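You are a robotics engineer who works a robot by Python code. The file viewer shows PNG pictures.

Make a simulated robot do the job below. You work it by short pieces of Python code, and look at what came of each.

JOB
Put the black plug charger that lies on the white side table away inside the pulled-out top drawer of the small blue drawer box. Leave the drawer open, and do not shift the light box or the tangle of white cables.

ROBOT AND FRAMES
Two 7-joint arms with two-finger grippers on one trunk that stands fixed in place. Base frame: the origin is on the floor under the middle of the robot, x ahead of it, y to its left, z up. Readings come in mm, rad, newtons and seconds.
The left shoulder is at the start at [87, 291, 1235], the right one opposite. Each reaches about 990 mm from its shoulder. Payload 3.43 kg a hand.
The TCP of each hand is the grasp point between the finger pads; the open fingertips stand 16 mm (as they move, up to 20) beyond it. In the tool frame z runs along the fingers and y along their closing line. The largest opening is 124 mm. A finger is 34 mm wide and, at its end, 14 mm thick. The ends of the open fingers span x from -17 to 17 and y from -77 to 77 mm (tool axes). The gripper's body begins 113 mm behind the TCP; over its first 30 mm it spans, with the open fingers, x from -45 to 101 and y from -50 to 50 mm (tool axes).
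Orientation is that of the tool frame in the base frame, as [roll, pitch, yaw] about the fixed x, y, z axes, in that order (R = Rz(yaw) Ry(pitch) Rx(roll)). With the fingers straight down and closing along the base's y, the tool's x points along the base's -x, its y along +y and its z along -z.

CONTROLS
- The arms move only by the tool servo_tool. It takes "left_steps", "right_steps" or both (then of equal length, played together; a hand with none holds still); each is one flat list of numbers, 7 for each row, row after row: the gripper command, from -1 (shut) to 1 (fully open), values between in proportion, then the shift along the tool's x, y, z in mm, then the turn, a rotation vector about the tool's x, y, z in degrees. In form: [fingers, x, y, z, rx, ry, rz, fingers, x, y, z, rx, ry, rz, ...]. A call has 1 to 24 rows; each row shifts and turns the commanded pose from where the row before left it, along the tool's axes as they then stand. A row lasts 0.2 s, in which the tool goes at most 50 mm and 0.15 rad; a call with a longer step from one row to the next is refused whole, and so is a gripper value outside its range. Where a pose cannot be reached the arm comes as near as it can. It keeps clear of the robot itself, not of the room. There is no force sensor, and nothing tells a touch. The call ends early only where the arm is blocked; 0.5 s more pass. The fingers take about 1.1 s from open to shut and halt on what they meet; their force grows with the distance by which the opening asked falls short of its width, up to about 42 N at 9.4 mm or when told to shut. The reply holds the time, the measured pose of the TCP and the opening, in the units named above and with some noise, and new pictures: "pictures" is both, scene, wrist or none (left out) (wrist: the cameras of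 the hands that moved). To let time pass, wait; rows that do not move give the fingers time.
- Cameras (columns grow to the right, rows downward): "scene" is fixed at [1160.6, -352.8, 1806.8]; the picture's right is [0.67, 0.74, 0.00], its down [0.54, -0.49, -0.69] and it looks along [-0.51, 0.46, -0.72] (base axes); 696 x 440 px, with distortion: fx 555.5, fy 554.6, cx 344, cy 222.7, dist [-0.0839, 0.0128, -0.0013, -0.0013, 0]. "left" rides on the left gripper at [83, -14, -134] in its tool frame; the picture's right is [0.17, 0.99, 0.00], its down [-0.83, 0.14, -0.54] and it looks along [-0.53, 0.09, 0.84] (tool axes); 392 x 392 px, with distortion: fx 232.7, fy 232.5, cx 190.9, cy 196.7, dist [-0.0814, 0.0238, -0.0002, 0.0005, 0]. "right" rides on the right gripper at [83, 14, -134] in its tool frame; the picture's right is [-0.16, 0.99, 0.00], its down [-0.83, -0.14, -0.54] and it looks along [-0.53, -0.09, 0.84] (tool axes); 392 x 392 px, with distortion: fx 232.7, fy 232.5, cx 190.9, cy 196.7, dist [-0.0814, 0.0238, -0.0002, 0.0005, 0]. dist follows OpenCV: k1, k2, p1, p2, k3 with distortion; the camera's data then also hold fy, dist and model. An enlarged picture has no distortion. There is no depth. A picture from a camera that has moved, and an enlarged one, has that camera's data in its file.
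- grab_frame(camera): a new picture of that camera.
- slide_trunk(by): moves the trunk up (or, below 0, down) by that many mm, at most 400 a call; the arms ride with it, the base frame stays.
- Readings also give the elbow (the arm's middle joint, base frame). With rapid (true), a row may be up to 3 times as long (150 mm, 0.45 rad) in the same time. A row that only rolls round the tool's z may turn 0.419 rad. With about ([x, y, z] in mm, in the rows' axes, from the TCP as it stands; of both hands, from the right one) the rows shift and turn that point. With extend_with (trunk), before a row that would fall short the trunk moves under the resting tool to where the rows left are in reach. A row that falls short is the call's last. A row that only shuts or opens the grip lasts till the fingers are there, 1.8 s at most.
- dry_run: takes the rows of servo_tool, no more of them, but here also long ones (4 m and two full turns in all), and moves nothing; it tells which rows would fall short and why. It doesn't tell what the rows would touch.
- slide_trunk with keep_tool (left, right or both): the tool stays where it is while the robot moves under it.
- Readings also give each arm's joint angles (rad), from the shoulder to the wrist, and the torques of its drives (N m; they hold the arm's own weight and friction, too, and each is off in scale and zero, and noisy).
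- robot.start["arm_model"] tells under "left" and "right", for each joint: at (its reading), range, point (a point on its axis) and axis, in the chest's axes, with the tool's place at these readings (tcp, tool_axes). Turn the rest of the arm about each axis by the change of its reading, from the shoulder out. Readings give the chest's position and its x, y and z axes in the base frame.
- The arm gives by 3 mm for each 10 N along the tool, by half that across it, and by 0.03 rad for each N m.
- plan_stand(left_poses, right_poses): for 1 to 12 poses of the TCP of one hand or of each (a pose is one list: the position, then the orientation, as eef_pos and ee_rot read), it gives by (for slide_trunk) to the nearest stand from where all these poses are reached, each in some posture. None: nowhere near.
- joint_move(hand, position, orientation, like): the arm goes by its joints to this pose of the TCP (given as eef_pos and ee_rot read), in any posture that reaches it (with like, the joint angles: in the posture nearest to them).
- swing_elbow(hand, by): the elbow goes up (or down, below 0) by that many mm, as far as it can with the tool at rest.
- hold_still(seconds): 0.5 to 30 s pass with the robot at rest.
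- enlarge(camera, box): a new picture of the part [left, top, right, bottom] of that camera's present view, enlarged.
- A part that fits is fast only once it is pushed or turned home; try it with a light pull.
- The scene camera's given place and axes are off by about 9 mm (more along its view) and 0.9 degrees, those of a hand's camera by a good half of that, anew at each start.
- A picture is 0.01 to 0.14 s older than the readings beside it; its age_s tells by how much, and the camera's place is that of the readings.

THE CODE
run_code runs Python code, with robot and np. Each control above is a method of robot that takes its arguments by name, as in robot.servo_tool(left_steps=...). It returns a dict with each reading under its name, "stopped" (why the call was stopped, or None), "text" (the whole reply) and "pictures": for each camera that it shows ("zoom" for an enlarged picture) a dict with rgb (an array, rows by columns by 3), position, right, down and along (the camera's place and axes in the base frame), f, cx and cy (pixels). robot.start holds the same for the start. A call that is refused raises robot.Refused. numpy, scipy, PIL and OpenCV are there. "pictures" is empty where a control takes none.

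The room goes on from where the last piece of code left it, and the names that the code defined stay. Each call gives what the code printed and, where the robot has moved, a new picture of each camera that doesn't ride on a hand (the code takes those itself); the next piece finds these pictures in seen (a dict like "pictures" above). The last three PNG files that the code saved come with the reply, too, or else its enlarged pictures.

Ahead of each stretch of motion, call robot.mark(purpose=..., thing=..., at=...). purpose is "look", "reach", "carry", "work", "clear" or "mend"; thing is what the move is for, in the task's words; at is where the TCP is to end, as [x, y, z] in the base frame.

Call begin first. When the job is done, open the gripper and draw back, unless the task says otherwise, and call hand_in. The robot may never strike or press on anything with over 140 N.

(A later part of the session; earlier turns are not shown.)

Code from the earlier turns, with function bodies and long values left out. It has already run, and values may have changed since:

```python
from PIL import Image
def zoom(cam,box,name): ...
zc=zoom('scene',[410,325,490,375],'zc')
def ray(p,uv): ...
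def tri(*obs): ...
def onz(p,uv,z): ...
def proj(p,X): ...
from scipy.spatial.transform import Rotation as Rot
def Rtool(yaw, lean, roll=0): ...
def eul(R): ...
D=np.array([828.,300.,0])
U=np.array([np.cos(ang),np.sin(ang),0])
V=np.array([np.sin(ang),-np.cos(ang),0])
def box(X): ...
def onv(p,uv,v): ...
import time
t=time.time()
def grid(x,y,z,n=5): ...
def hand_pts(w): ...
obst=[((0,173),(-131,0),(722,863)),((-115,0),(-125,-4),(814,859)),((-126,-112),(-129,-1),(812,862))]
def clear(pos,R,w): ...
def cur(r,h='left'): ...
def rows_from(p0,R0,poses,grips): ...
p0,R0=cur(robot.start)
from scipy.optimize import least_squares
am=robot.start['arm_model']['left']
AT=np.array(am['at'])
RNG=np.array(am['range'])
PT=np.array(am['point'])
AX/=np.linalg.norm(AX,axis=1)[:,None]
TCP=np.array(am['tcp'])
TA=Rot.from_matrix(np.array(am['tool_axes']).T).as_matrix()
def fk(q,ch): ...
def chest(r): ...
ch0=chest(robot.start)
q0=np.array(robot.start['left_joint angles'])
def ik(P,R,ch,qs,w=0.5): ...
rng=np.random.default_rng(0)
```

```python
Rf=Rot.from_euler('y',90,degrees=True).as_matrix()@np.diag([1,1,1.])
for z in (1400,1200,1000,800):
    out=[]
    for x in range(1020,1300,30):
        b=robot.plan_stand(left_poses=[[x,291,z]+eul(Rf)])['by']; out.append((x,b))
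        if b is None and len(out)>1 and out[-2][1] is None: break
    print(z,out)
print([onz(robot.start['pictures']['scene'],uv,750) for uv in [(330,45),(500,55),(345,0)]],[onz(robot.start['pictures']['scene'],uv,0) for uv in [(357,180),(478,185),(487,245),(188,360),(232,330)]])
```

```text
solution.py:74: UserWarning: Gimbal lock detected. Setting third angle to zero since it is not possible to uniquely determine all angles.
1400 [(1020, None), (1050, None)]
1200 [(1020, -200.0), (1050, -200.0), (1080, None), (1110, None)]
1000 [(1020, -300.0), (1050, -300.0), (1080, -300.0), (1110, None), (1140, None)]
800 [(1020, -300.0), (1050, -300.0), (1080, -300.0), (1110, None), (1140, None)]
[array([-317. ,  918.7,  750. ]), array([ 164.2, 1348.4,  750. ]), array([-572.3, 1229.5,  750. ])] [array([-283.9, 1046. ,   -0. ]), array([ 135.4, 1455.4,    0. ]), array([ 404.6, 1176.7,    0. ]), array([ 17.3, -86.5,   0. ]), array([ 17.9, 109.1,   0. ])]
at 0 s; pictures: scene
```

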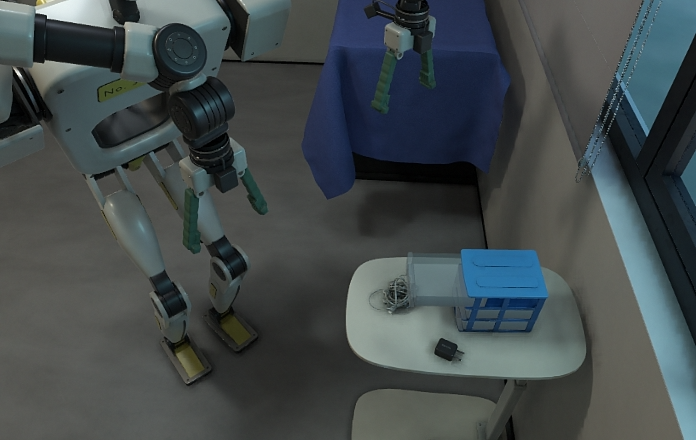

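```python
import warnings; warnings.filterwarnings('ignore')
def fam(P,R,ch,n=40):
    S=[]
    for k in range(n):
        q,e=ik(np.array(P,float),R,ch,rng.uniform(RNG[:,0],RNG[:,1]),w=0.05)
        if e<1.5 and not any(np.abs(q-s).max()<0.2 for s in S): S.append(q)
    S.sort(key=lambda q:q[2])
    for q in S: print('   ',q.round(2),fk(q,ch)[2][3].round(),'margin',np.minimum(q-RNG[:,0],RNG[:,1]-q).min().round(2))
    return S
chg=(np.array([108,0,995.]),Rot.from_euler('y',42,degrees=True).as_matrix())
Rg=Rtool(24,-10,11)
print('grasp');fam([842,234,752],Rg,chg)
print('drawer');fam([740,300,900],Rtool(24,-10,0),chg)
print('high');S=fam([760,200,1160],Rtool(24,-15,11),ch0)
```

```text
grasp
    [ 1.98 -0.06 -0.46  0.72  0.45 -1.94  0.2 ] [495. 252. 888.] margin 0.06
    [ 2.22 -0.23 -0.34  0.14  1.01 -1.65 -0.34] [496. 191. 980.] margin 0.11
    [ 2.27 -0.06 -0.19  0.14 -1.01 -1.64  1.48] [ 507.  262. 1000.] margin 0.1
drawer
    [ 2.95  0.34 -2.14  1.18 -1.45  0.51  2.71] [ 430.  396. 1191.] margin 0.02
high
    [ 2.63 -0.31  2.42  0.56  1.39  1.07 -1.4 ] [ 425.  192. 1395.] margin 0.07
at 0 s; pictures: none, as the robot has not moved
```

```python
def rod(a,t):
    K=np.array([[0,-a[2],a[1]],[a[2],0,-a[0]],[-a[1],a[0],0]]);return np.eye(3)+np.sin(t)*K+(1-np.cos(t))*K@K
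def fkj(q,ch):
    R=ch[1].copy();t=ch[0].copy();ps=[];ax=[]
    for i in range(7):
        ps.append(R@PT[i]+t);ax.append(R@AX[i])
        Ri=rod(AX[i],q[i]-AT[i]);t=R@(PT[i]-Ri@PT[i])+t;R=R@Ri
    p=R@TCP+t;ps=np.array(ps);ax=np.array(ax)
    return p,R@TA,np.vstack([np.cross(ax,p-ps).T,200*ax.T]),ps
def ik2(P,R,ch,q,fix=None,it=40,lim=False):
    q=q.copy()
    for k in range(it):
        p,Q,J,_=fkj(q,ch);e=np.r_[P-p,200*Rot.from_matrix(R@Q.T).as_rotvec()]
        if np.linalg.norm(e)<0.2:break
        if fix is not None:J[:,fix]=0
        dq=J.T@np.linalg.solve(J@J.T+(25+0.002*e@e)*np.eye(6),e);q+=dq*min(1,0.5/np.abs(dq).max())
        if lim:q=np.clip(q,RNG[:,0],RNG[:,1])
    return q,np.linalg.norm(e)
def marg(q):return np.minimum(q-RNG[:,0],RNG[:,1]-q)
def sweepA(P,R,ch):
    for q3 in (-2.5,-2.3,-2.1,-1.9,-1.7,-1.5,-1.2,-0.9,-0.6,-0.3,0,0.3):
        for seed in ([2.6,0,q3,0.8,-1.3,0.3,2.6],[2,0,q3,0.7,0.4,-1.9,0.2]):
            q,e=ik2(np.array(P,float),R,ch,np.array(seed),fix=2)
            if e<1 and marg(q).min()>-0.15:print('   ',q.round(2),fkj(q,ch)[3][3].round(),marg(q).min().round(2))
for by,x,pit in ((-200,105,40),(-300,112,44)):
    ch=(np.array([x,0,1245.+by]),Rot.from_euler('y',pit,degrees=True).as_matrix())
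    print(by,'grasp');sweepA([842,234,752],Rg,ch)
    print(by,'drawer');sweepA([740,300,900],Rtool(24,-10,0),ch)
print('high');sweepA([740,200,1160],Rtool(24,-15,11),ch0)
```

```text
-200 grasp
    [ 2.18 -0.06 -0.3   0.12 -0.94 -1.52  1.44] [ 505.  258. 1029.] 0.09
    [ 1.86 -0.06 -0.3   0.75 -0.02 -1.86  0.6 ] [485. 258. 908.] 0.15
-200 drawer
    [ 3.01  0.28 -2.5   1.37 -1.01  0.65  2.98] [ 415.  379. 1266.] -0.04
    [ 2.92  0.34 -2.3   1.31 -1.22  0.54  2.87] [ 427.  398. 1241.] 0.04
    [ 2.83  0.39 -2.1   1.26 -1.39  0.42  2.78] [ 439.  412. 1214.] 0.07
    [ 2.74  0.42 -1.9   1.2  -1.54  0.28  2.72] [ 449.  420. 1188.] -0.07
-300 grasp
    [ 2.16 -0.09 -0.6   0.57  0.81 -2.01 -0.13] [506. 238. 888.] -0.01
    [ 2.05 -0.06 -0.3   0.79  0.03 -2.02  0.53] [503. 257. 852.] -0.01
    [ 2.3  -0.07  0.    0.26 -1.02 -1.87  1.46] [511. 265. 949.] 0.14
    [ 2.11 -0.1   0.    0.65 -0.66 -2.02  1.1 ] [507. 253. 877.] -0.02
-300 drawer
    [ 3.1   0.26 -2.3   1.11 -1.42  0.7   2.66] [ 415.  367. 1176.] -0.13
    [ 3.02  0.29 -2.1   1.03 -1.58  0.55  2.58] [ 430.  376. 1154.] -0.12
high
    [ 2.71 -0.17 -2.5   0.75 -1.46  0.8   2.63] [ 415.  208. 1422.] 0.01
at 0 s; pictures: none, as the robot has not moved
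```

```python
def feas(P,R,ch,n=12):
    seeds=[[2.6,0,-2.2,0.8,-1.3,0.3,2.6],[2,0,-0.3,0.7,0,-1.8,0.5],[2,0,0,0.3,0,0,0],[2,0,-1.5,0.3,0,0,1.5],[2,0,1.5,0.3,0,0,-1.5],[2.2,-.2,-.3,.1,1,-1.6,-.4],[2.6,-.3,2.4,.5,1.3,1,-1.4]]
    return min(ik2(np.array(P,float),R,ch,np.array(s,float),lim=True,it=50)[1] for s in seeds)<3
def bis(f,lo,hi,n=6):
    for k in range(n):
        m=(lo+hi)/2
        if f(m):lo=m
        else:hi=m
    return lo
for z,pit in ((1235,88),(1100,88),(950,88),(700,105),(500,120),(300,135)):
    R=Rot.from_euler('y',pit,degrees=True).as_matrix()@Rot.from_euler('z',180,degrees=True).as_matrix()
    f=lambda x:robot.plan_stand(left_poses=[[x,291,z]+eul(R)])['by']
    xm=bis(lambda x:f(x) is not None,700,1200,8);by=f(xm)
    if by is None: print(z,None);continue
    ch=(np.array([100,0,1245.+by]),Rot.from_euler('y',42,degrees=True).as_matrix())
    xo=bis(lambda x:feas([x,291,z],R,ch),700,1200,8)
    print(z,xm,by,'model',xo,'chest x',100+xm-xo)
sc=robot.start['pictures']['scene']
def ony(p,uv,y):
    o,d=ray(p,uv);return (o+d*(y-o[1])/d[1]).round()
print(ony(sc,(105,172),-100),ony(sc,(160,150),100))
```

```text
1235 1053.515625 -200.0 model 1076.953125 chest x 76.5625
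1100 1092.578125 -300.0 model 1086.71875 chest x 105.859375
950 1110.15625 -300.0 model 1104.296875 chest x 105.859375
700 1084.765625 -300.0 model 1076.953125 chest x 107.8125
500 1008.59375 -300.0 model 1004.6875 chest x 103.90625
300 873.828125 -300.0 model 875.78125 chest x 98.046875
[   3. -100.  912.] [-137.  100.  789.]
at 0 s; pictures: scene
```

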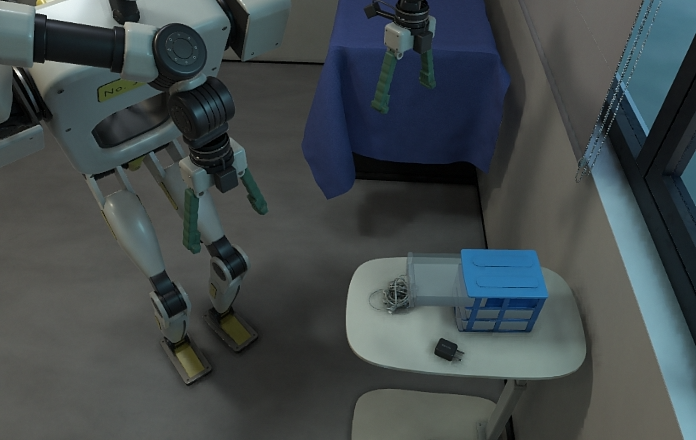

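```python
from scipy.optimize import minimize
def best(P,R,ch,seed):
    P=np.array(P,float)
    q,e=ik2(P,R,ch,np.array(seed,float))
    if e>2:return q,-9
    def con(x):
        p,Q,J,_=fkj(x[:7],ch);return np.r_[p-P,200*Rot.from_matrix(Q@R.T).as_rotvec()]/200
    def jac(x): return np.c_[fkj(x[:7],ch)[2]/200,np.zeros(6)]
    A=np.block([[np.eye(7),-np.ones((7,1))],[-np.eye(7),-np.ones((7,1))]]);b=np.r_[-RNG[:,0],RNG[:,1]]
    s=minimize(lambda x:-x[7],np.r_[q,marg(q).min()],jac=lambda x:np.r_[np.zeros(7),-1],constraints=[{'type':'eq','fun':con,'jac':jac},{'type':'ineq','fun':lambda x:A@x+b,'jac':lambda x:A}],bounds=[(a-0.6,a+0.6) for a in q]+[(-1,1)],method='SLSQP',options={'maxiter':40})
    if np.linalg.norm(con(s.x))>0.01:return q,marg(q).min()
    return s.x[:7],s.x[7]
sA=[2.7,0,-2.2,0.8,-1.3,0.4,2.6];sB=[2,0,-0.3,0.7,0,-1.8,0.5];sC=[2.6,-.2,2.3,.7,1.3,.7,-1.4]
CH={-100:(72,33),-200:(78,36),-250:(90,39),-300:(104,43)}
def chs(by): return (np.array([CH[by][0],0,1245.+by]),Rot.from_euler('y',CH[by][1],degrees=True).as_matrix())
for by in (-200,-250,-300):
  for lean,roll in ((-10,11),(-18,12),(-25,14),(-32,15)):
    s=''
    for nm,P,R in (('grasp',[842,234,752],Rtool(28,lean,roll)),('up',[820,200,900],Rtool(28,lean,roll)),('over',[740,300,905],Rtool(28,lean,0)),('in',[740,300,845],Rtool(28,lean,0))):
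        s+=' | %s'%nm+''.join(' %5.2f'%best(P,R,chs(by),sd)[1] for sd in (sA,sB,sC))
    print(by,lean,roll,s)
```

```text
-200 -10 11  | grasp -0.82  0.19 -0.31 | up -0.72  0.17 -0.34 | over  0.18 -0.30  0.09 | in  0.16 -0.22  0.07
-200 -18 12  | grasp -0.57  0.30  0.10 | up -0.57  0.00 -0.05 | over  0.10 -0.25 -0.03 | in  0.08 -0.17 -0.06
-200 -25 14  | grasp -0.33  0.30  0.15 | up -0.38 -0.00  0.15 | over  0.03 -0.19 -0.15 | in  0.01 -0.11 -0.17
-200 -32 15  | grasp  0.19  0.29 -0.12 | up  0.08  0.01 -0.09 | over -0.05 -0.13 -0.25 | in -0.07 -0.04 -0.27
-250 -10 11  | grasp -0.68  0.25 -0.23 | up -0.71  0.12 -0.38 | over  0.06 -0.38  0.06 | in  0.14 -0.32  0.05
-250 -18 12  | grasp -0.44  0.15  0.17 | up -0.59 -0.08 -0.12 | over  0.06 -0.33 -0.05 | in  0.07 -0.27 -0.06
-250 -25 14  | grasp -0.11  0.14  0.14 | up -0.41 -0.08  0.13 | over  0.03 -0.29 -0.14 | in -0.00 -0.21 -0.18
-250 -32 15  | grasp  0.18  0.16 -0.16 | up  0.05 -0.07 -0.08 | over -0.05 -0.23 -0.25 | in -0.09 -0.15 -0.28
-300 -10 11  | grasp -0.61  0.07 -0.21 | up -0.72  0.07 -0.41 | over -0.06 -0.46 -0.03 | in  0.02 -0.41  0.01
-300 -18 12  | grasp -0.36  0.02  0.18 | up -0.62 -0.15 -0.19 | over -0.06 -0.42 -0.08 | in  0.02 -0.36 -0.10
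-300 -25 14  | grasp  0.08  0.03  0.02 | up -0.48 -0.15  0.09 | over -0.05 -0.37 -0.17 | in -0.00 -0.31 -0.18
-300 -32 15  | grasp  0.15  0.05 -0.20 | up -0.01 -0.14 -0.08 | over -0.05 -0.32 -0.24 | in -0.09 -0.25 -0.29
at 0 s; pictures: none, as the robot has not moved
```

```python
CH.update({-50:(71,32),-150:(74,35)})
for by in (-50,-100,-150,-200):
  for lean,roll in ((-15,12),(-20,13),(-25,14),(-30,15)):
    s=''
    for nm,P,R in (('grasp',[840,233,752],Rtool(28,lean,roll)),('up',[800,200,895],Rtool(28,lean-3,roll/2)),('over',[750,297,900],Rtool(10,lean-5,0)),('in',[750,297,845],Rtool(10,lean-5,0))):
        s+=' | %s'%nm+''.join(' %5.2f'%best(P,R,chs(by),sd)[1] for sd in (sA,sB,sC))
    print(by,lean,roll,s)
for yaw in (24,30,36):
  for lean,roll in ((-15,12),(-20,13),(-20,17),(-25,14),(-25,18),(-30,15),(-30,20)):
    R=Rtool(yaw,lean,roll)
    c=np.array([842,240,738.])-R[:,1]*4
    pos=c-R[:,2]*15
    print(yaw,lean,roll,pos.round(),{k:float(v) for k,v in clear(pos,R,56).items()})
```

```text
-50 -15 12  | grasp -9.00 -9.00 -9.00 | up  0.20  0.15 -0.08 | over  0.35  0.08 -0.03 | in  0.38  0.19 -0.02
-50 -20 13  | grasp -9.00 -9.00 -9.00 | up  0.16  0.17 -0.14 | over  0.33  0.14 -0.08 | in  0.38  0.25 -0.07
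-50 -25 14  | grasp -0.87  0.33  0.16 | up  0.12  0.19 -0.22 | over  0.32  0.21 -0.13 | in  0.38  0.33 -0.11
-50 -30 15  | grasp -0.73  0.38  0.13 | up  0.09  0.22 -0.29 | over  0.31  0.28 -0.17 | in  0.39  0.41 -0.15
-100 -15 12  | grasp -9.00 -9.00 -9.00 | up  0.19  0.07 -0.07 | over  0.33 -0.01 -0.03 | in  0.35  0.09 -0.03
-100 -20 13  | grasp -0.76  0.33  0.10 | up  0.15  0.09 -0.13 | over  0.31  0.04 -0.09 | in  0.33  0.15 -0.08
-100 -25 14  | grasp -0.61  0.38  0.16 | up  0.11  0.11 -0.22 | over  0.28  0.11 -0.14 | in  0.32  0.22 -0.13
-100 -30 15  | grasp -0.42  0.41  0.12 | up  0.06  0.14 -0.30 | over  0.27  0.18 -0.18 | in  0.32  0.29 -0.17
-150 -15 12  | grasp -0.75  0.32 -0.09 | up  0.16 -0.00  0.02 | over  0.29 -0.10 -0.03 | in  0.33 -0.01 -0.04
-150 -20 13  | grasp -0.61  0.35  0.18 | up  0.15  0.01 -0.13 | over  0.29 -0.05 -0.09 | in  0.30  0.05 -0.09
-150 -25 14  | grasp -0.44  0.36  0.15 | up  0.10  0.03 -0.21 | over  0.26  0.01 -0.14 | in  0.28  0.11 -0.14
-150 -30 15  | grasp -0.15  0.38  0.11 | up  0.06  0.06 -0.29 | over  0.24  0.08 -0.19 | in  0.27  0.18 -0.19
-200 -15 12  | grasp -0.66  0.29 -0.05 | up  0.09 -0.07  0.05 | over  0.21 -0.18 -0.02 | in  0.29 -0.10 -0.04
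-200 -20 13  | grasp -0.51  0.29  0.19 | up  0.15 -0.06 -0.14 | over  0.22 -0.13 -0.09 | in  0.28 -0.05 -0.10
-200 -25 14  | grasp -0.30  0.29  0.15 | up  0.11 -0.04 -0.19 | over  0.23 -0.08 -0.14 | in  0.26  0.01 -0.15
-200 -30 15  | grasp  0.14  0.28  0.09 | up  0.06 -0.01 -0.28 | over  0.22 -0.02 -0.19 | in  0.23  0.08 -0.20
24 -15 12 [841. 232. 751.] {'fing': 15.8, 'low': 720.1, 'body': 12.8, 'cam': 29.8, 'hull': 0.0}
24 -20 13 [840. 231. 751.] {'fing': 13.3, 'low': 718.1, 'body': 9.4, 'cam': 30.5, 'hull': 0.0}
24 -20 17 [841. 231. 750.] {'fing': 19.8, 'low': 715.1, 'body': 17.0, 'cam': 37.2, 'hull': 0.0}
24 -25 14 [839. 231. 750.] {'fing': 10.4, 'low': 716.1, 'body': 6.1, 'cam': 30.6, 'hull': 0.0}
24 -25 18 [839. 230. 750.] {'fing': 17.1, 'low': 713.2, 'body': 12.4, 'cam': 36.7, 'hull': 1.2}
24 -30 15 [838. 230. 750.] {'fing': 7.3, 'low': 714.3, 'body': 0.0, 'cam': 32.1, 'hull': 0.0}
24 -30 20 [838. 229. 749.] {'fing': 15.4, 'low': 710.7, 'body': 8.4, 'cam': 38.4, 'hull': 0.0}
30 -15 12 [842. 232. 751.] {'fing': 18.8, 'low': 720.1, 'body': 17.8, 'cam': 40.7, 'hull': 1.9}
30 -20 13 [841. 231. 751.] {'fing': 17.6, 'low': 718.1, 'body': 15.5, 'cam': 41.3, 'hull': 1.5}
30 -20 17 [842. 231. 750.] {'fing': 22.3, 'low': 715.1, 'body': 23.4, 'cam': 48.1, 'hull': 7.4}
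30 -25 14 [840. 231. 750.] {'fing': 15.8, 'low': 716.1, 'body': 11.6, 'cam': 41.6, 'hull': 3.1}
30 -25 18 [841. 230. 750.] {'fing': 21.4, 'low': 713.2, 'body': 18.6, 'cam': 47.7, 'hull': 10.1}
30 -30 15 [839. 230. 750.] {'fing': 13.8, 'low': 714.3, 'body': 7.6, 'cam': 42.8, 'hull': 1.5}
30 -30 20 [840. 229. 749.] {'fing': 21.1, 'low': 710.7, 'body': 16.5, 'cam': 49.3, 'hull': 9.3}
36 -15 12 [843. 232. 751.] {'fing': 19.8, 'low': 720.1, 'body': 23.2, 'cam': 51.5, 'hull': 11.0}
36 -20 13 [842. 231. 751.] {'fing': 20.3, 'low': 718.1, 'body': 22.0, 'cam': 52.0, 'hull': 11.3}
36 -20 17 [843. 231. 750.] {'fing': 21.1, 'low': 715.1, 'body': 29.6, 'cam': 58.8, 'hull': 18.4}
36 -25 14 [841. 230. 750.] {'fing': 20.3, 'low': 716.1, 'body': 18.1, 'cam': 52.6, 'hull': 12.3}
36 -25 18 [842. 230. 750.] {'fing': 21.9, 'low': 713.2, 'body': 25.5, 'cam': 58.7, 'hull': 19.5}
36 -30 15 [840. 230. 750.] {'fing': 19.7, 'low': 714.3, 'body': 16.0, 'cam': 53.7, 'hull': 12.1}
36 -30 20 [841. 229. 749.] {'fing': 23.0, 'low': 710.7, 'body': 25.1, 'cam': 60.2, 'hull': 20.3}
at 0 s; pictures: none, as the robot has not moved
```

```python
Rg=Rtool(30,-15,10)
for x in (820,835,850,865,880):
    print(x,robot.dry_run(left_steps=rows_from(p0,R0,[(np.array([x,233,753.]),Rg)],[0]))['text'].split('rad;')[-1])
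for by in (-100,-150,-200,-250):
    print(by,[bis(lambda x:feas([x,233,753],Rtool(30,l,10),chs(by)),760,960,7) for l in (-10,-15,-20)])
ch=chs(-150)
qs,e=ik2(p0+[0,0,-150],R0,ch,q0);print(qs.round(2),e)
for nm,sd in (('A',sA),('B',sB)):
    P=np.array([795,200,930.]);q,m=best(P,Rtool(30,-22,10),ch,sd);print(nm,q.round(2),m)
    for t in np.linspace(0,1,9):
        p,Q,_,ps=fkj(qs+t*(q-qs),ch);print('  ',p.round(),Q[:,2].round(2),ps[3].round())
```

```text
820  the last pose is in reach with the trunk moved by -150.0 mm; with extend_with the robot looks for a place from which the rows are in reach)
835  the last pose is in reach with the trunk moved by -200.0 mm; with extend_with the robot looks for a place from which the rows are in reach)
850  the last pose is in reach with the trunk moved by -100.0 mm; with extend_with the robot looks for a place from which the rows are in reach)
865  the last pose is in reach with the trunk moved by -150.0 mm; with extend_with the robot looks for a place from which the rows are in reach)
880  the last pose is in reach with the trunk moved by -200.0 mm; with extend_with the robot looks for a place from which the rows are in reach)
-100 [827.1875, 842.8125, 858.4375]
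-150 [836.5625, 852.1875, 867.8125]
-200 [844.375, 861.5625, 877.1875]
-250 [856.875, 874.0625, 891.25]
[ 0.2   2.42  0.66  1.9  -1.33  0.73  2.45] 0.0019215022590966145
A [ 2.56 -0.21 -2.49  0.56 -1.39  0.61  2.75] 0.07839373058924395
   [ 498.  402. 1019.] [ 0. -0. -1.] [ 234.  530. 1350.]
   [ 481.  547. 1000.] [ 0.14 -0.24 -0.96] [ 144.  621. 1277.]
   [460. 605. 895.] [ 0.23 -0.49 -0.84] [ 109.  670. 1157.]
   [477. 551. 766.] [ 0.2  -0.7  -0.69] [ 147.  670. 1035.]
   [517. 421. 677.] [ 0.02 -0.81 -0.58] [241. 623. 956.]
   [555. 289. 642.] [-0.21 -0.76 -0.61] [354. 538. 947.]
   [602. 215. 651.] [-0.34 -0.51 -0.79] [ 443.  428. 1004.]
   [691. 204. 730.] [-0.18 -0.1  -0.98] [ 476.  308. 1100.]
   [795. 200. 930.] [ 0.24  0.33 -0.91] [ 445.  190. 1198.]
B [ 1.82 -0.06 -0.44  1.06 -0.   -2.07  0.74] -0.06142489473666645
   [ 498.  402. 1019.] [ 0. -0. -1.] [ 234.  530. 1350.]
   [ 589.  519. 1064.] [ 0.49 -0.07 -0.87] [ 162.  613. 1285.]
   [ 640.  653. 1089.] [ 0.8   0.04 -0.59] [ 121.  663. 1183.]
   [ 666.  768. 1058.] [ 0.89  0.26 -0.38] [ 125.  675. 1068.]
   [698. 815. 974.] [ 0.81  0.46 -0.36] [175. 648. 964.]
   [753. 763. 880.] [ 0.68  0.54 -0.5 ] [257. 585. 897.]
   [813. 617. 830.] [ 0.54  0.49 -0.69] [348. 492. 878.]
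   [838. 413. 850.] [ 0.39  0.39 -0.83] [423. 378. 908.]
   [795. 200. 930.] [ 0.24  0.33 -0.91] [459. 256. 974.]
at 0 s; pictures: scene
```

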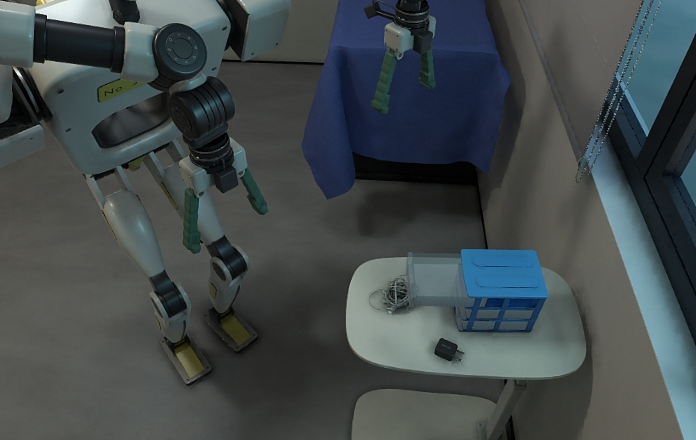

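```python
CH.update({-120:(82,34)})
P1=np.array([790,205,1090.]);R1=Rtool(18,-35,6)
q1,m=best(P1,R1,ch0,sB);print(q1.round(2),m,fkj(q1,ch0)[3].round())
q=q1
for nm,P,R in (('slid',[790,205,970],R1),('pre',[822,205,860],Rtool(30,-20,10)),('grasp',[842,233,753],Rg),('up',[828,210,860],Rtool(30,-18,8)),('up2',[800,235,905],Rtool(22,-27,3)),('over',[750,298,902],Rtool(12,-30,0)),('in',[750,298,845],Rtool(12,-20,0))):
    q,m=best(P,R,chs(-120),q);print(nm,q.round(2),round(m,2),fkj(q,chs(-120))[3][3].round())
```

```text
[ 1.58  0.05 -0.47  1.45  0.   -1.96  0.59] 0.04603912693095745 [[  88.  216. 1234.]
 [  88.  291. 1234.]
 [ 187.  296. 1176.]
 [ 434.  294. 1063.]
 [ 617.  177. 1234.]
 [ 663.  142. 1290.]
 [ 691.  156. 1245.]]
slid [ 1.61  0.05 -0.47  1.5   0.   -1.99  0.6 ] 0.02 [442. 297. 937.]
pre [ 1.71 -0.06 -0.44  0.93 -0.   -1.88  0.77] 0.13 [456. 255. 972.]
grasp [ 1.82 -0.06 -0.36  0.4  -0.44 -1.52  1.14] 0.34 [ 470.  256. 1013.]
up [ 1.97 -0.07 -0.22  0.41 -1.14 -1.67  1.76] 0.33 [ 481.  257. 1072.]
up2 [ 2.    0.08 -0.57  0.77 -1.99 -1.24  2.59] -0.52 [ 483.  306. 1076.]
over [ 1.96  0.51 -0.92  1.46 -1.83 -0.7   2.61] -0.37 [ 443.  457. 1063.]
in [ 2.22  0.55 -1.53  1.35 -1.45 -0.26  2.56] 0.01 [ 443.  465. 1133.]
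at 0 s; pictures: none, as the robot has not moved
```

```python
P1=np.array([800,210,1085.]);R1=Rtool(18,-42,6)
q1,m=best(P1,R1,ch0,sB);print(q1.round(2),m,fkj(q1,ch0)[3].round())
for nm,P,R in (('slid',P1-[0,0,120],R1),('pre',[822,205,860],Rtool(30,-20,10)),('grasp',[842,233,753],Rg),('up',[828,210,860],Rtool(30,-18,8)),('up2',[805,235,903],Rtool(22,-27,3)),('over',[752,298,902],Rtool(12,-32,0)),('in',[752,298,845],Rtool(12,-20,0))):
    q,m=best(P,R,chs(-120),sB);print(nm,q.round(2),round(m,2),fkj(q,chs(-120))[3][3].round())
```

```text
[ 1.55  0.11 -0.55  1.51  0.   -1.86  0.65] 0.1436107694579175 [[  88.  216. 1234.]
 [  88.  291. 1234.]
 [ 185.  304. 1173.]
 [ 427.  317. 1051.]
 [ 605.  182. 1213.]
 [ 650.  141. 1266.]
 [ 684.  157. 1225.]]
slid [ 1.58  0.12 -0.55  1.56  0.   -1.89  0.66] 0.12 [434. 320. 925.]
pre [ 1.71 -0.06 -0.44  0.93 -0.   -1.88  0.77] 0.13 [456. 255. 972.]
grasp [ 1.82 -0.06 -0.36  0.4  -0.44 -1.52  1.14] 0.34 [ 470.  256. 1013.]
up [ 1.79 -0.09 -0.58  0.76  0.7  -1.85  0.18] 0.16 [463. 239. 998.]
up2 [ 1.56  0.04 -0.35  1.35 -0.   -1.92  0.6 ] 0.09 [433. 294. 921.]
over [ 1.34  0.09 -0.13  1.74 -0.   -1.94  0.29] 0.07 [382. 320. 853.]
in [ 1.36  0.04 -0.08  1.56 -0.   -1.98  0.25] 0.03 [388. 306. 859.]
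at 0 s; pictures: none, as the robot has not moved
```

```python
robot.mark(purpose='reach',thing='black plug charger',at=P1.tolist())
try:
    r=robot.joint_move(hand='left',position=P1.tolist(),orientation=eul(R1),like=q1.round(3).tolist())
    print(r['text'])
except robot.Refused as e:
    print('refused',e)
```

```text
clock: 8.0
left_eef_pos: [800.0, 210.6, 1085.4]
left_ee_rot: [3.004, 0.728, -2.921]
left_gripper_width: 124.3
left_joint angles: [1.6, 0.161, -0.719, 1.494, 0.431, -1.871, 0.374]
left_joint torques: [34.57, -0.88, 8.41, 5.47, 0.24, 0.79, -0.08]
left_elbow: [430.3, 331.0, 1066.8]
right_eef_pos: [509.5, -55.4, 1096.8]
right_ee_rot: [3.14, 0.0, 3.141]
right_gripper_width: 124.1
right_joint angles: [2.932, 0.103, -2.096, 1.806, -0.962, 0.691, -3.011]
right_joint torques: [21.27, 5.83, 7.0, -5.6, 0.05, 0.15, -0.14]
right_elbow: [365.1, -301.4, 1504.5]
trunk travel left (down, up): [-391.0, 200.0]
chest position: [71.0, -0.1, 1244.6]
chest axes: [[0.854, 0.0, -0.5203], [0.0, 1.0, -0.0001], [0.5203, 0.0001, 0.854]]
at 8 s; pictures: scene
```

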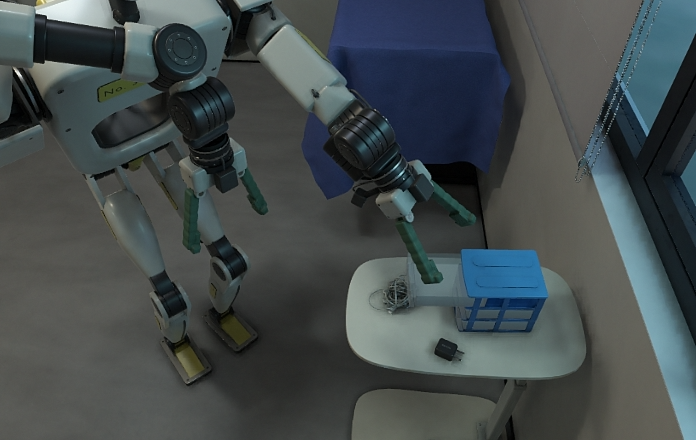

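```python
r1=r
l1=robot.grab_frame(camera='left')['pictures']['left']
Image.fromarray(l1['rgb']).resize((784,784),Image.LANCZOS).save('l1.png')
print(proj(l1,[841,240,740]))
p,R=cur(r1)
print(robot.dry_run(left_steps=rows_from(p,R,[(np.array([842,233,753.]),Rg)],[0]))['text'])
print(robot.plan_stand(left_poses=[[842,233,753]+eul(Rg),[822,205,860]+eul(Rtool(30,-20,10)),[752,298,902]+eul(Rtool(12,-32,0)),[752,298,845]+eul(Rtool(12,-20,0))])['text'])
zh=zoom('scene',[380,180,490,300],'zh')
```

```text
[198.72165663 -41.09669761]
left hand would fall short: row 1 (row 1: the arm is stretched; short by 39.0 mm and 0.07 rad; the last pose is in reach with the trunk moved by -100.0 mm; with extend_with the robot looks for a place from which the rows are in reach)
by: None
zh 3.64 times; it has an f, cx and cy of its own (441, 696, 3) {'position': array([1160.6, -352.8, 1806.8]), 'right': array([0.6727, 0.7399, 0.    ]), 'down': array([ 0.5354, -0.4868, -0.6901]), 'along': array([-0.5106,  0.4643, -0.7237]), 'f': 2019.5, 'cx': 14.7, 'cy': 156.3, 'age_s': 0.102}
at 8 s; pictures: scene, l1.png, zh.png
```

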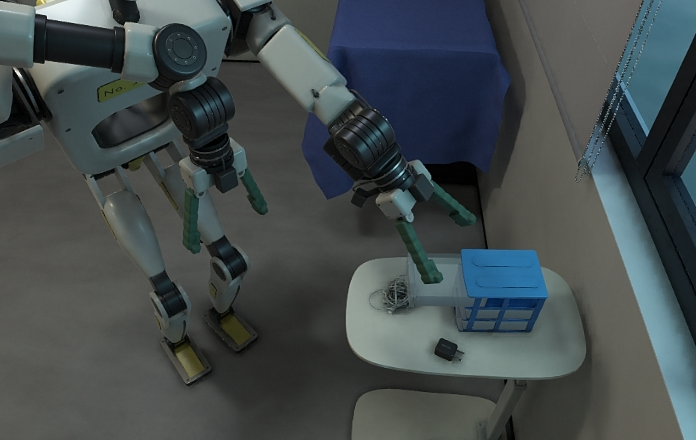

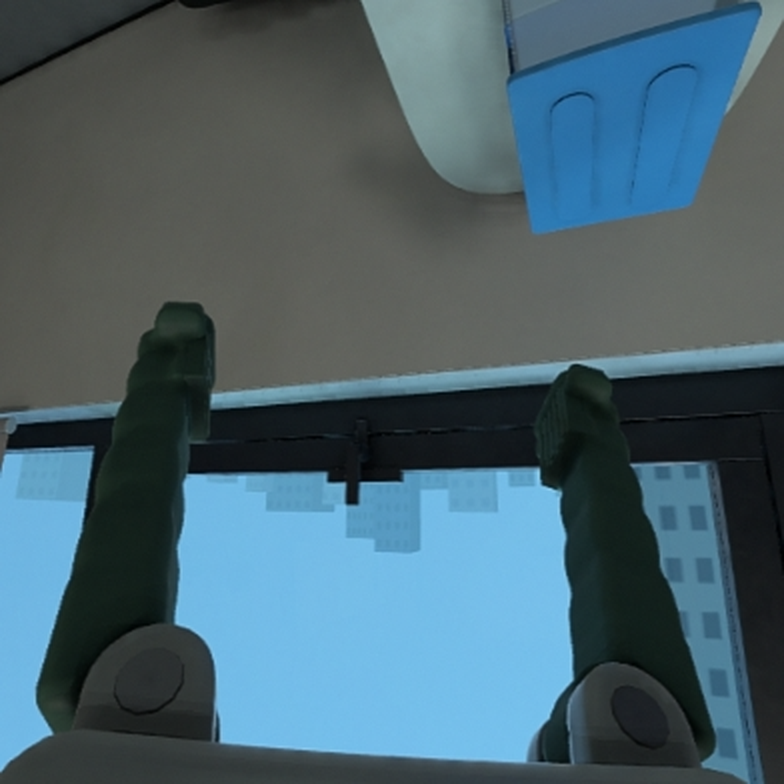

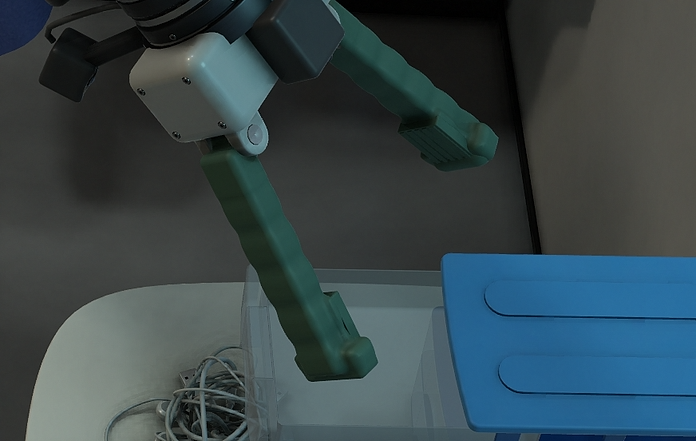

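```python
zl1=zoom('left',[245,0,392,130],'zl1')
robot.mark(purpose='reach',thing='black plug charger',at=[800,210,965])
r2=robot.slide_trunk(by=-120)
print(r2['text'])
l2=robot.grab_frame(camera='left')['pictures']['left']
Image.fromarray(l2['rgb']).resize((784,784),Image.LANCZOS).save('l2.png')
p,R=cur(r2)
way=[([822,205,860],Rtool(30,-20,10)),([842,233,753],Rg),([828,210,860],Rtool(30,-18,8)),([805,235,903],Rtool(22,-27,3)),([752,298,902],Rtool(12,-32,0)),([752,298,845],Rtool(12,-22,0))]
way=[(np.array(a,float),b) for a,b in way]
print(robot.dry_run(left_steps=rows_from(p,R,way,[0]*6))['text'])
```

```text
zl1 2.43 times; it has an f, cx and cy of its own (392, 392, 3) {'position': array([ 662.4,  148.3, 1127.7]), 'right': array([-0.4229,  0.9061, -0.0073]), 'down': array([0.2338, 0.1169, 0.9653]), 'along': array([ 0.8754,  0.4066, -0.2613]), 'f': 566.5, 'cx': -133.1, 'cy': 527.7, 'age_s': 0.031}
clock: 10.0
left_eef_pos: [797.6, 209.9, 967.0]
left_ee_rot: [3.0, 0.726, -2.923]
left_gripper_width: 124.3
left_joint angles: [1.635, 0.161, -0.635, 1.593, 0.194, -1.911, 0.546]
left_joint torques: [32.91, -0.46, 7.2, 5.49, 0.54, 0.93, 0.0]
left_elbow: [443.7, 330.8, 933.1]
right_eef_pos: [509.5, -55.6, 977.6]
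right_ee_rot: [3.141, 0.002, 3.141]
right_gripper_width: 124.1
right_joint angles: [2.923, 0.162, -1.916, 1.859, -1.15, 0.604, -3.009]
right_joint torques: [20.42, 3.82, 7.45, -5.15, 0.17, 0.03, -0.14]
right_elbow: [407.1, -324.9, 1363.5]
trunk travel left (down, up): [-271.0, 320.0]
chest position: [92.2, -0.8, 1133.3]
chest axes: [[0.799, 0.0, -0.6014], [0.0, 1.0, 0.0], [0.6014, 0.0, 0.799]]
every row is in reach
at 10 s; pictures: scene, zl1.png, l2.png
```

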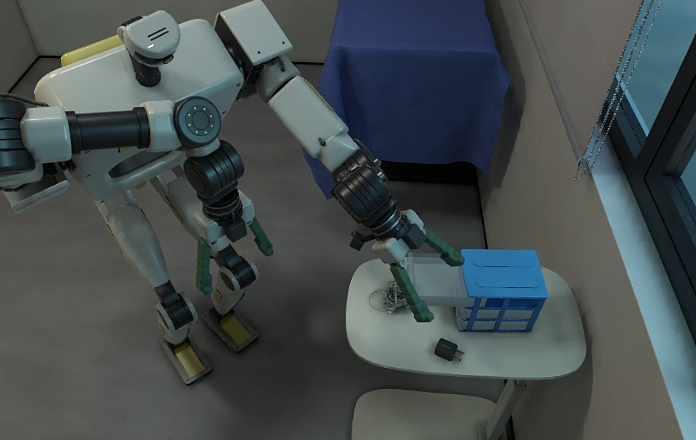

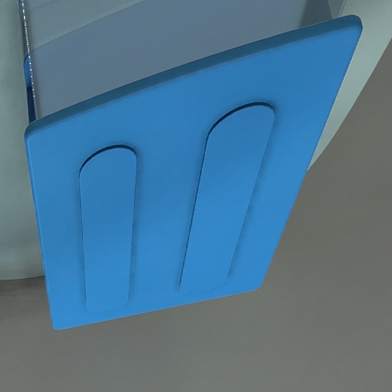

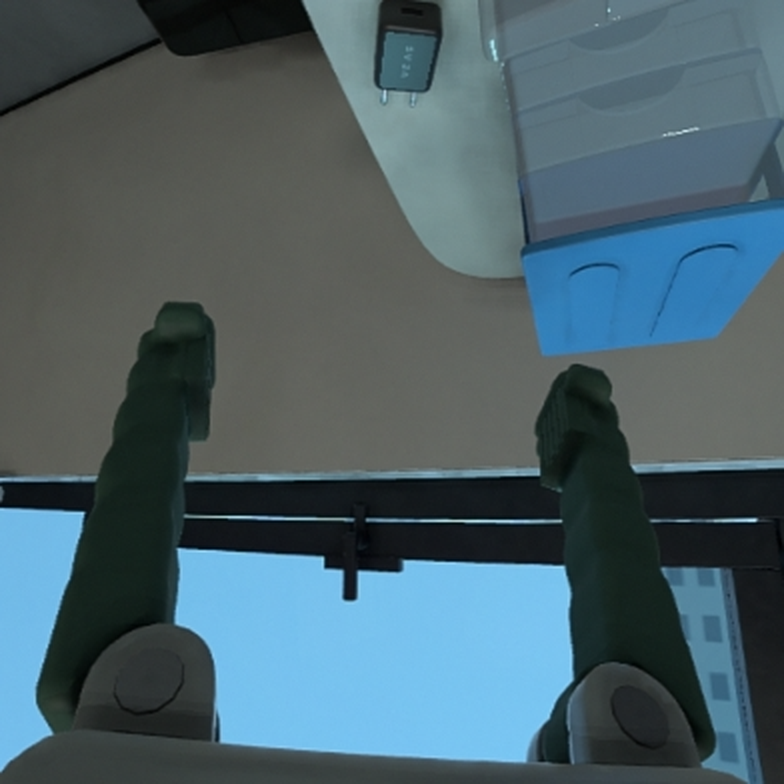

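```python
zl2c=zoom('left',[175,0,235,60],'zl2c')
zl2b=zoom('left',[230,0,392,185],'zl2b')
print('5',tri((zc,(284,175)),(l2,(410/2,50/2))),'tips',tri((zc,(470,250)),(l2,(413/2,104/2))),tri((zc,(443,308)),(l2,(384/2,102/2))))
for lg,lp in ((-12,-20),(-10,-16),(-8,-14)):
    way=[([822,205,860],Rtool(30,-20,10)),([846,233,750],Rtool(28,lg,9)),([828,210,860],Rtool(28,-18,8)),([805,235,903],Rtool(22,-25,3)),([752,298,902],Rtool(12,-28,0)),([752,298,843],Rtool(12,lp,0))]
    way=[(np.array(a,float),b) for a,b in way]
    print(lg,lp,robot.dry_run(left_steps=rows_from(p,R,way,[0]*6))['text'])
```

```text
zl2c 5.87 times; it has an f, cx and cy of its own (392, 392, 3) {'position': array([ 661. ,  146.3, 1009. ]), 'right': array([-0.4234,  0.9059, -0.0063]), 'down': array([0.2336, 0.1158, 0.9654]), 'along': array([ 0.8754,  0.4072, -0.2607]), 'f': 1365.0, 'cx': 109.1, 'cy': 1216.5, 'age_s': 0.027}
zl2b 1.96 times; it has an f, cx and cy of its own (392, 392, 3) {'position': array([ 661. ,  146.3, 1009. ]), 'right': array([-0.4234,  0.9059, -0.0063]), 'down': array([0.2336, 0.1158, 0.9654]), 'along': array([ 0.8754,  0.4072, -0.2607]), 'f': 457.2, 'cx': -34.2, 'cy': 415.0, 'age_s': 0.027}
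5 (array([833.9, 240.8, 747.7]), [3.1, 3.1]) tips (array([876.1, 266. , 735.4]), [2.9, 2.9]) (array([882.5, 247.2, 736.3]), [2.8, 2.8])
-12 -20 every row is in reach
-10 -16 left hand would fall short: row 6 (row 6: the arm would meet the robot's body; short by 28.0 mm and 0.105 rad; another posture of the arm reaches the last pose; with extend_with the robot looks for a place from which the rows are in reach)
-8 -14 left hand would fall short: row 2, 6 (row 2: the arm is stretched; short by 7.0 mm and 0.017 rad; another posture of the arm reaches the last pose; with extend_with the robot looks for a place from which the rows are in reach)
at 10 s; pictures: scene, zl2c.png, zl2b.png
```

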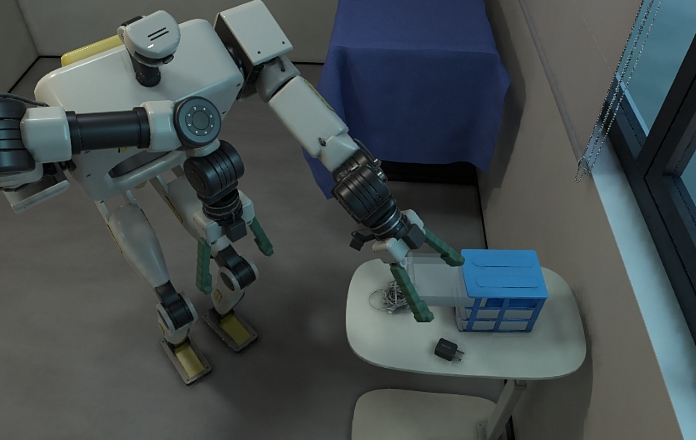

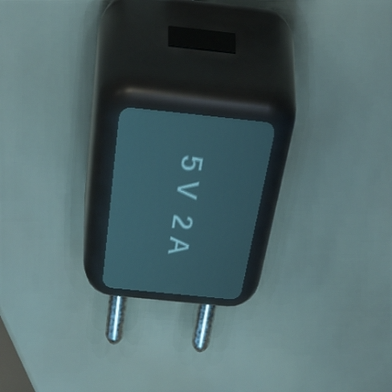

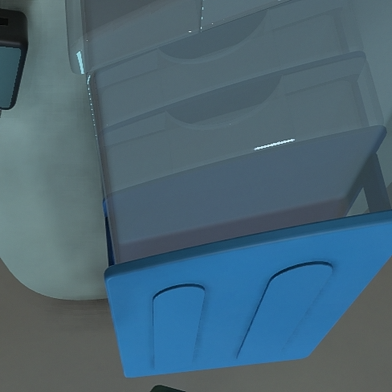

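```python
from scipy.spatial.transform import Slerp
from scipy.interpolate import PchipInterpolator
def path(p,R,way,n,ease=True):
    Ps=np.array([p]+[np.array(w[0],float) for w in way]);Rs=Rot.from_matrix([R]+[w[1] for w in way])
    rv=(Rs[0].inv()*Rs).as_rotvec()
    d=np.r_[0,np.cumsum(np.maximum(np.linalg.norm(np.diff(Ps,axis=0),axis=1),250*np.linalg.norm(np.diff(rv,axis=0),axis=1)))];d/=d[-1]
    t=np.linspace(0,1,n+1)[1:]
    if ease:t=0.5*t+0.5*(3*t**2-2*t**3)
    fp=PchipInterpolator(d,Ps);fr=PchipInterpolator(d,rv)
    return [(fp(s),(Rs[0]*Rot.from_rotvec(fr(s))).as_matrix()) for s in t]
def G(w): return w/62.1-1
p,R=cur(r2)
Ppre=np.array([830,208,850.]);Rpre=Rtool(30,-17,10)
ps=path(p,R,[([818,197,915],Rtool(24,-29,8)),(Ppre,Rpre)],7)
for q,Q in ps: print(q.round(),{k:float(v) for k,v in clear(q,Q,60).items()},clear(q,Q,124)['fing'])
rows=rows_from(p,R,ps,[G(60)]*7)
t=robot.dry_run(left_steps=rows)['text'];print(t)
if 'every row' in t:
    robot.mark(purpose='reach',thing='black plug charger',at=Ppre.tolist())
    r3=robot.servo_tool(left_steps=rows,pictures='wrist');print(r3['text'])
    l3=robot.grab_frame(camera='left')['pictures']['left']
    Image.fromarray(l3['rgb']).resize((1176,1176),Image.LANCZOS).save('l3.png')
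```

```text
[802. 205. 957.] {'fing': 78.5, 'low': 927.1, 'body': 171.7, 'cam': 151.5, 'hull': 143.3} 80.2
[809. 201. 943.] {'fing': 65.6, 'low': 912.3, 'body': 162.9, 'cam': 148.7, 'hull': 140.4} 66.4
[815. 197. 925.] {'fing': 50.3, 'low': 893.7, 'body': 151.0, 'cam': 141.4, 'hull': 134.4} 49.1
[821. 197. 904.] {'fing': 34.4, 'low': 872.9, 'body': 136.8, 'cam': 130.8, 'hull': 124.8} 30.0
[825. 200. 883.] {'fing': 22.8, 'low': 851.8, 'body': 121.8, 'cam': 118.2, 'hull': 111.4} 11.0
[828. 204. 864.] {'fing': 20.5, 'low': 833.0, 'body': 107.5, 'cam': 105.8, 'hull': 97.9} 0.0
[830. 208. 850.] {'fing': 18.5, 'low': 819.4, 'body': 96.8, 'cam': 96.4, 'hull': 87.1} 0.0
every row is in reach
clock: 12.0
left_eef_pos: [832.3, 207.8, 848.8]
left_ee_rot: [2.961, 0.292, -2.667]
left_gripper_width: 60.1
left_joint angles: [1.78, -0.073, -0.473, 0.836, 0.227, -1.854, 0.576]
left_joint torques: [37.07, -1.22, 2.71, 7.87, 0.4, 0.19, -0.11]
left_elbow: [465.8, 247.5, 984.6]
right_eef_pos: [508.9, -55.8, 976.7]
right_ee_rot: [3.141, 0.0, 3.141]
right_gripper_width: 124.1
right_joint angles: [2.923, 0.161, -1.918, 1.859, -1.15, 0.604, -3.009]
right_joint torques: [20.46, 4.82, 7.76, -4.91, 0.12, 0.09, -0.13]
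right_elbow: [407.1, -324.9, 1363.5]
left joints allow a turn about the tool's z of: [4.712, -1.92]
trunk travel left (down, up): [-271.0, 320.0]
chest position: [91.7, -0.2, 1132.9]
chest axes: [[0.7986, 0.0, -0.6019], [0.0, 1.0, 0.0], [0.6019, 0.0, 0.7986]]
at 12 s; pictures: scene, l3.png
```

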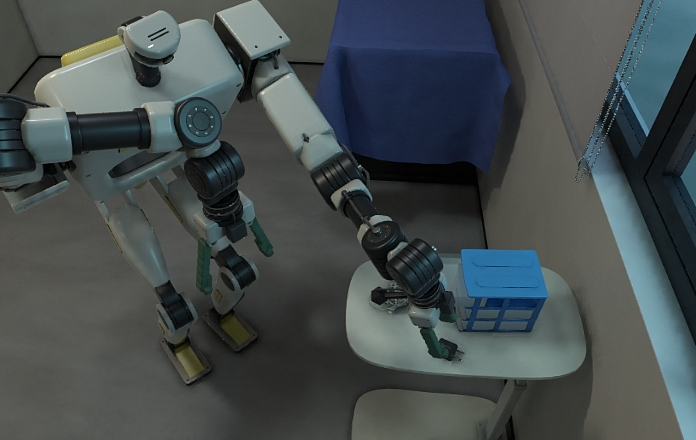

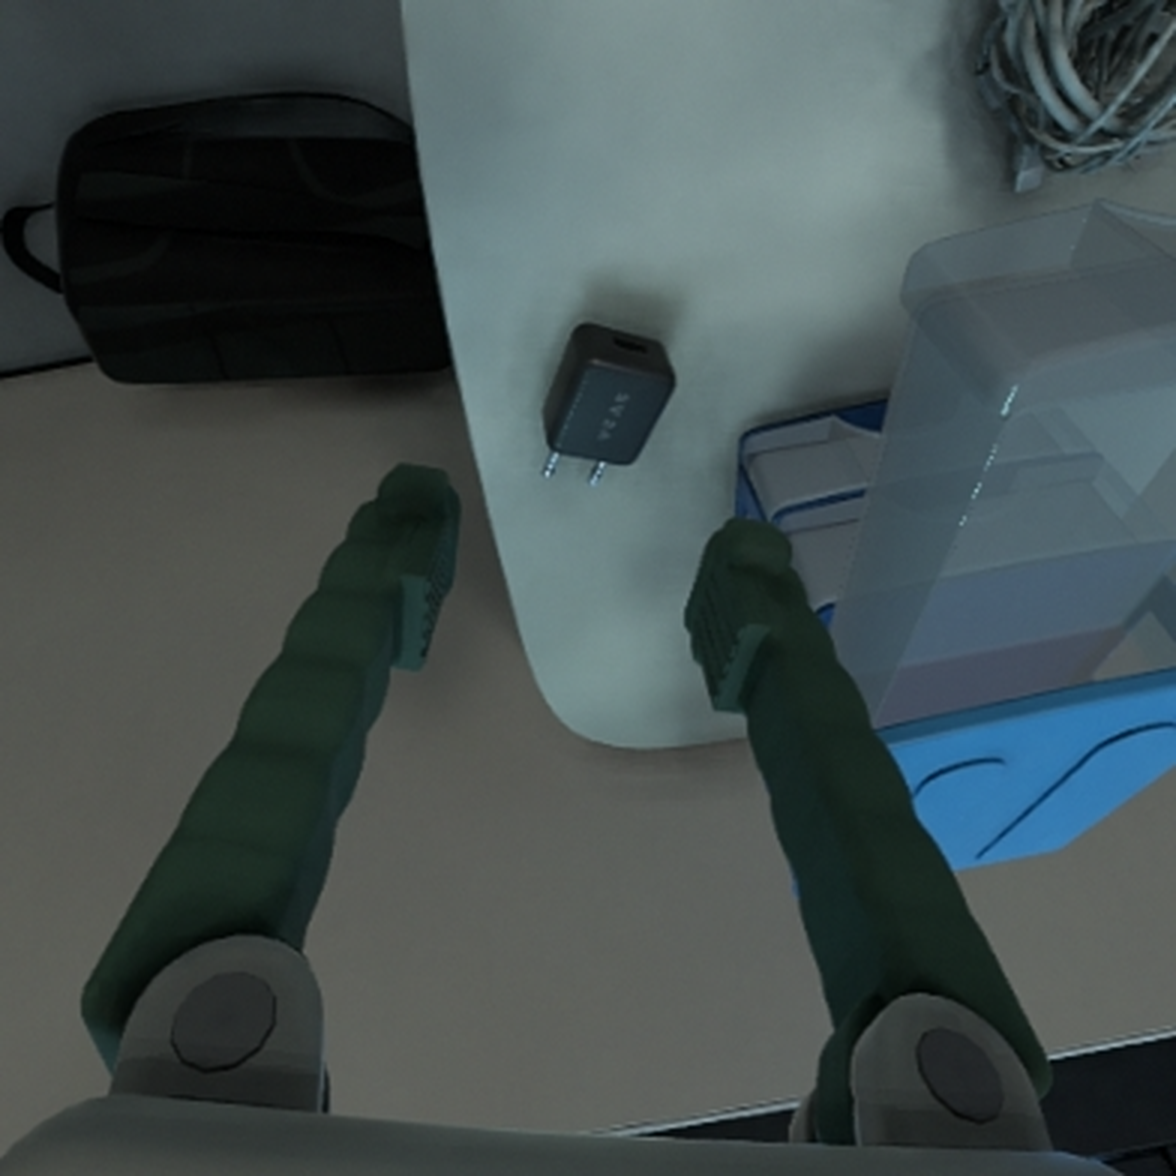

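```python
zl3c=zoom('left',[170,100,235,165],'zl3c')
zl3b=zoom('left',[230,50,392,260],'zl3b')
zs3=zoom('scene',[365,265,505,375],'zs3')
```

```text
zl3c 5.89 times; it has an f, cx and cy of its own (392, 392, 3) {'position': array([745.7, 121.1, 948.5]), 'right': array([-0.6276,  0.7688,  0.1221]), 'down': array([0.5473, 0.3243, 0.7715]), 'along': array([ 0.5536,  0.5511, -0.6244]), 'f': 1370.5, 'cx': 126.6, 'cy': 579.2, 'age_s': 0.036}
zl3b 1.75 times; it has an f, cx and cy of its own (392, 392, 3) {'position': array([745.7, 121.1, 948.5]), 'right': array([-0.6276,  0.7688,  0.1221]), 'down': array([0.5473, 0.3243, 0.7715]), 'along': array([ 0.5536,  0.5511, -0.6244]), 'f': 407.3, 'cx': 12.4, 'cy': 274.6, 'age_s': 0.036}
zs3 3.92 times; it has an f, cx and cy of its own (441, 696, 3) {'position': array([1160.6, -352.8, 1806.8]), 'right': array([0.6727, 0.7399, 0.    ]), 'down': array([ 0.5354, -0.4868, -0.6901]), 'along': array([-0.5106,  0.4643, -0.7237]), 'f': 2174.8, 'cx': -13.4, 'cy': -166.2, 'age_s': 0.074}
at 12 s; pictures: zl3c.png, zl3b.png, zs3.png
```

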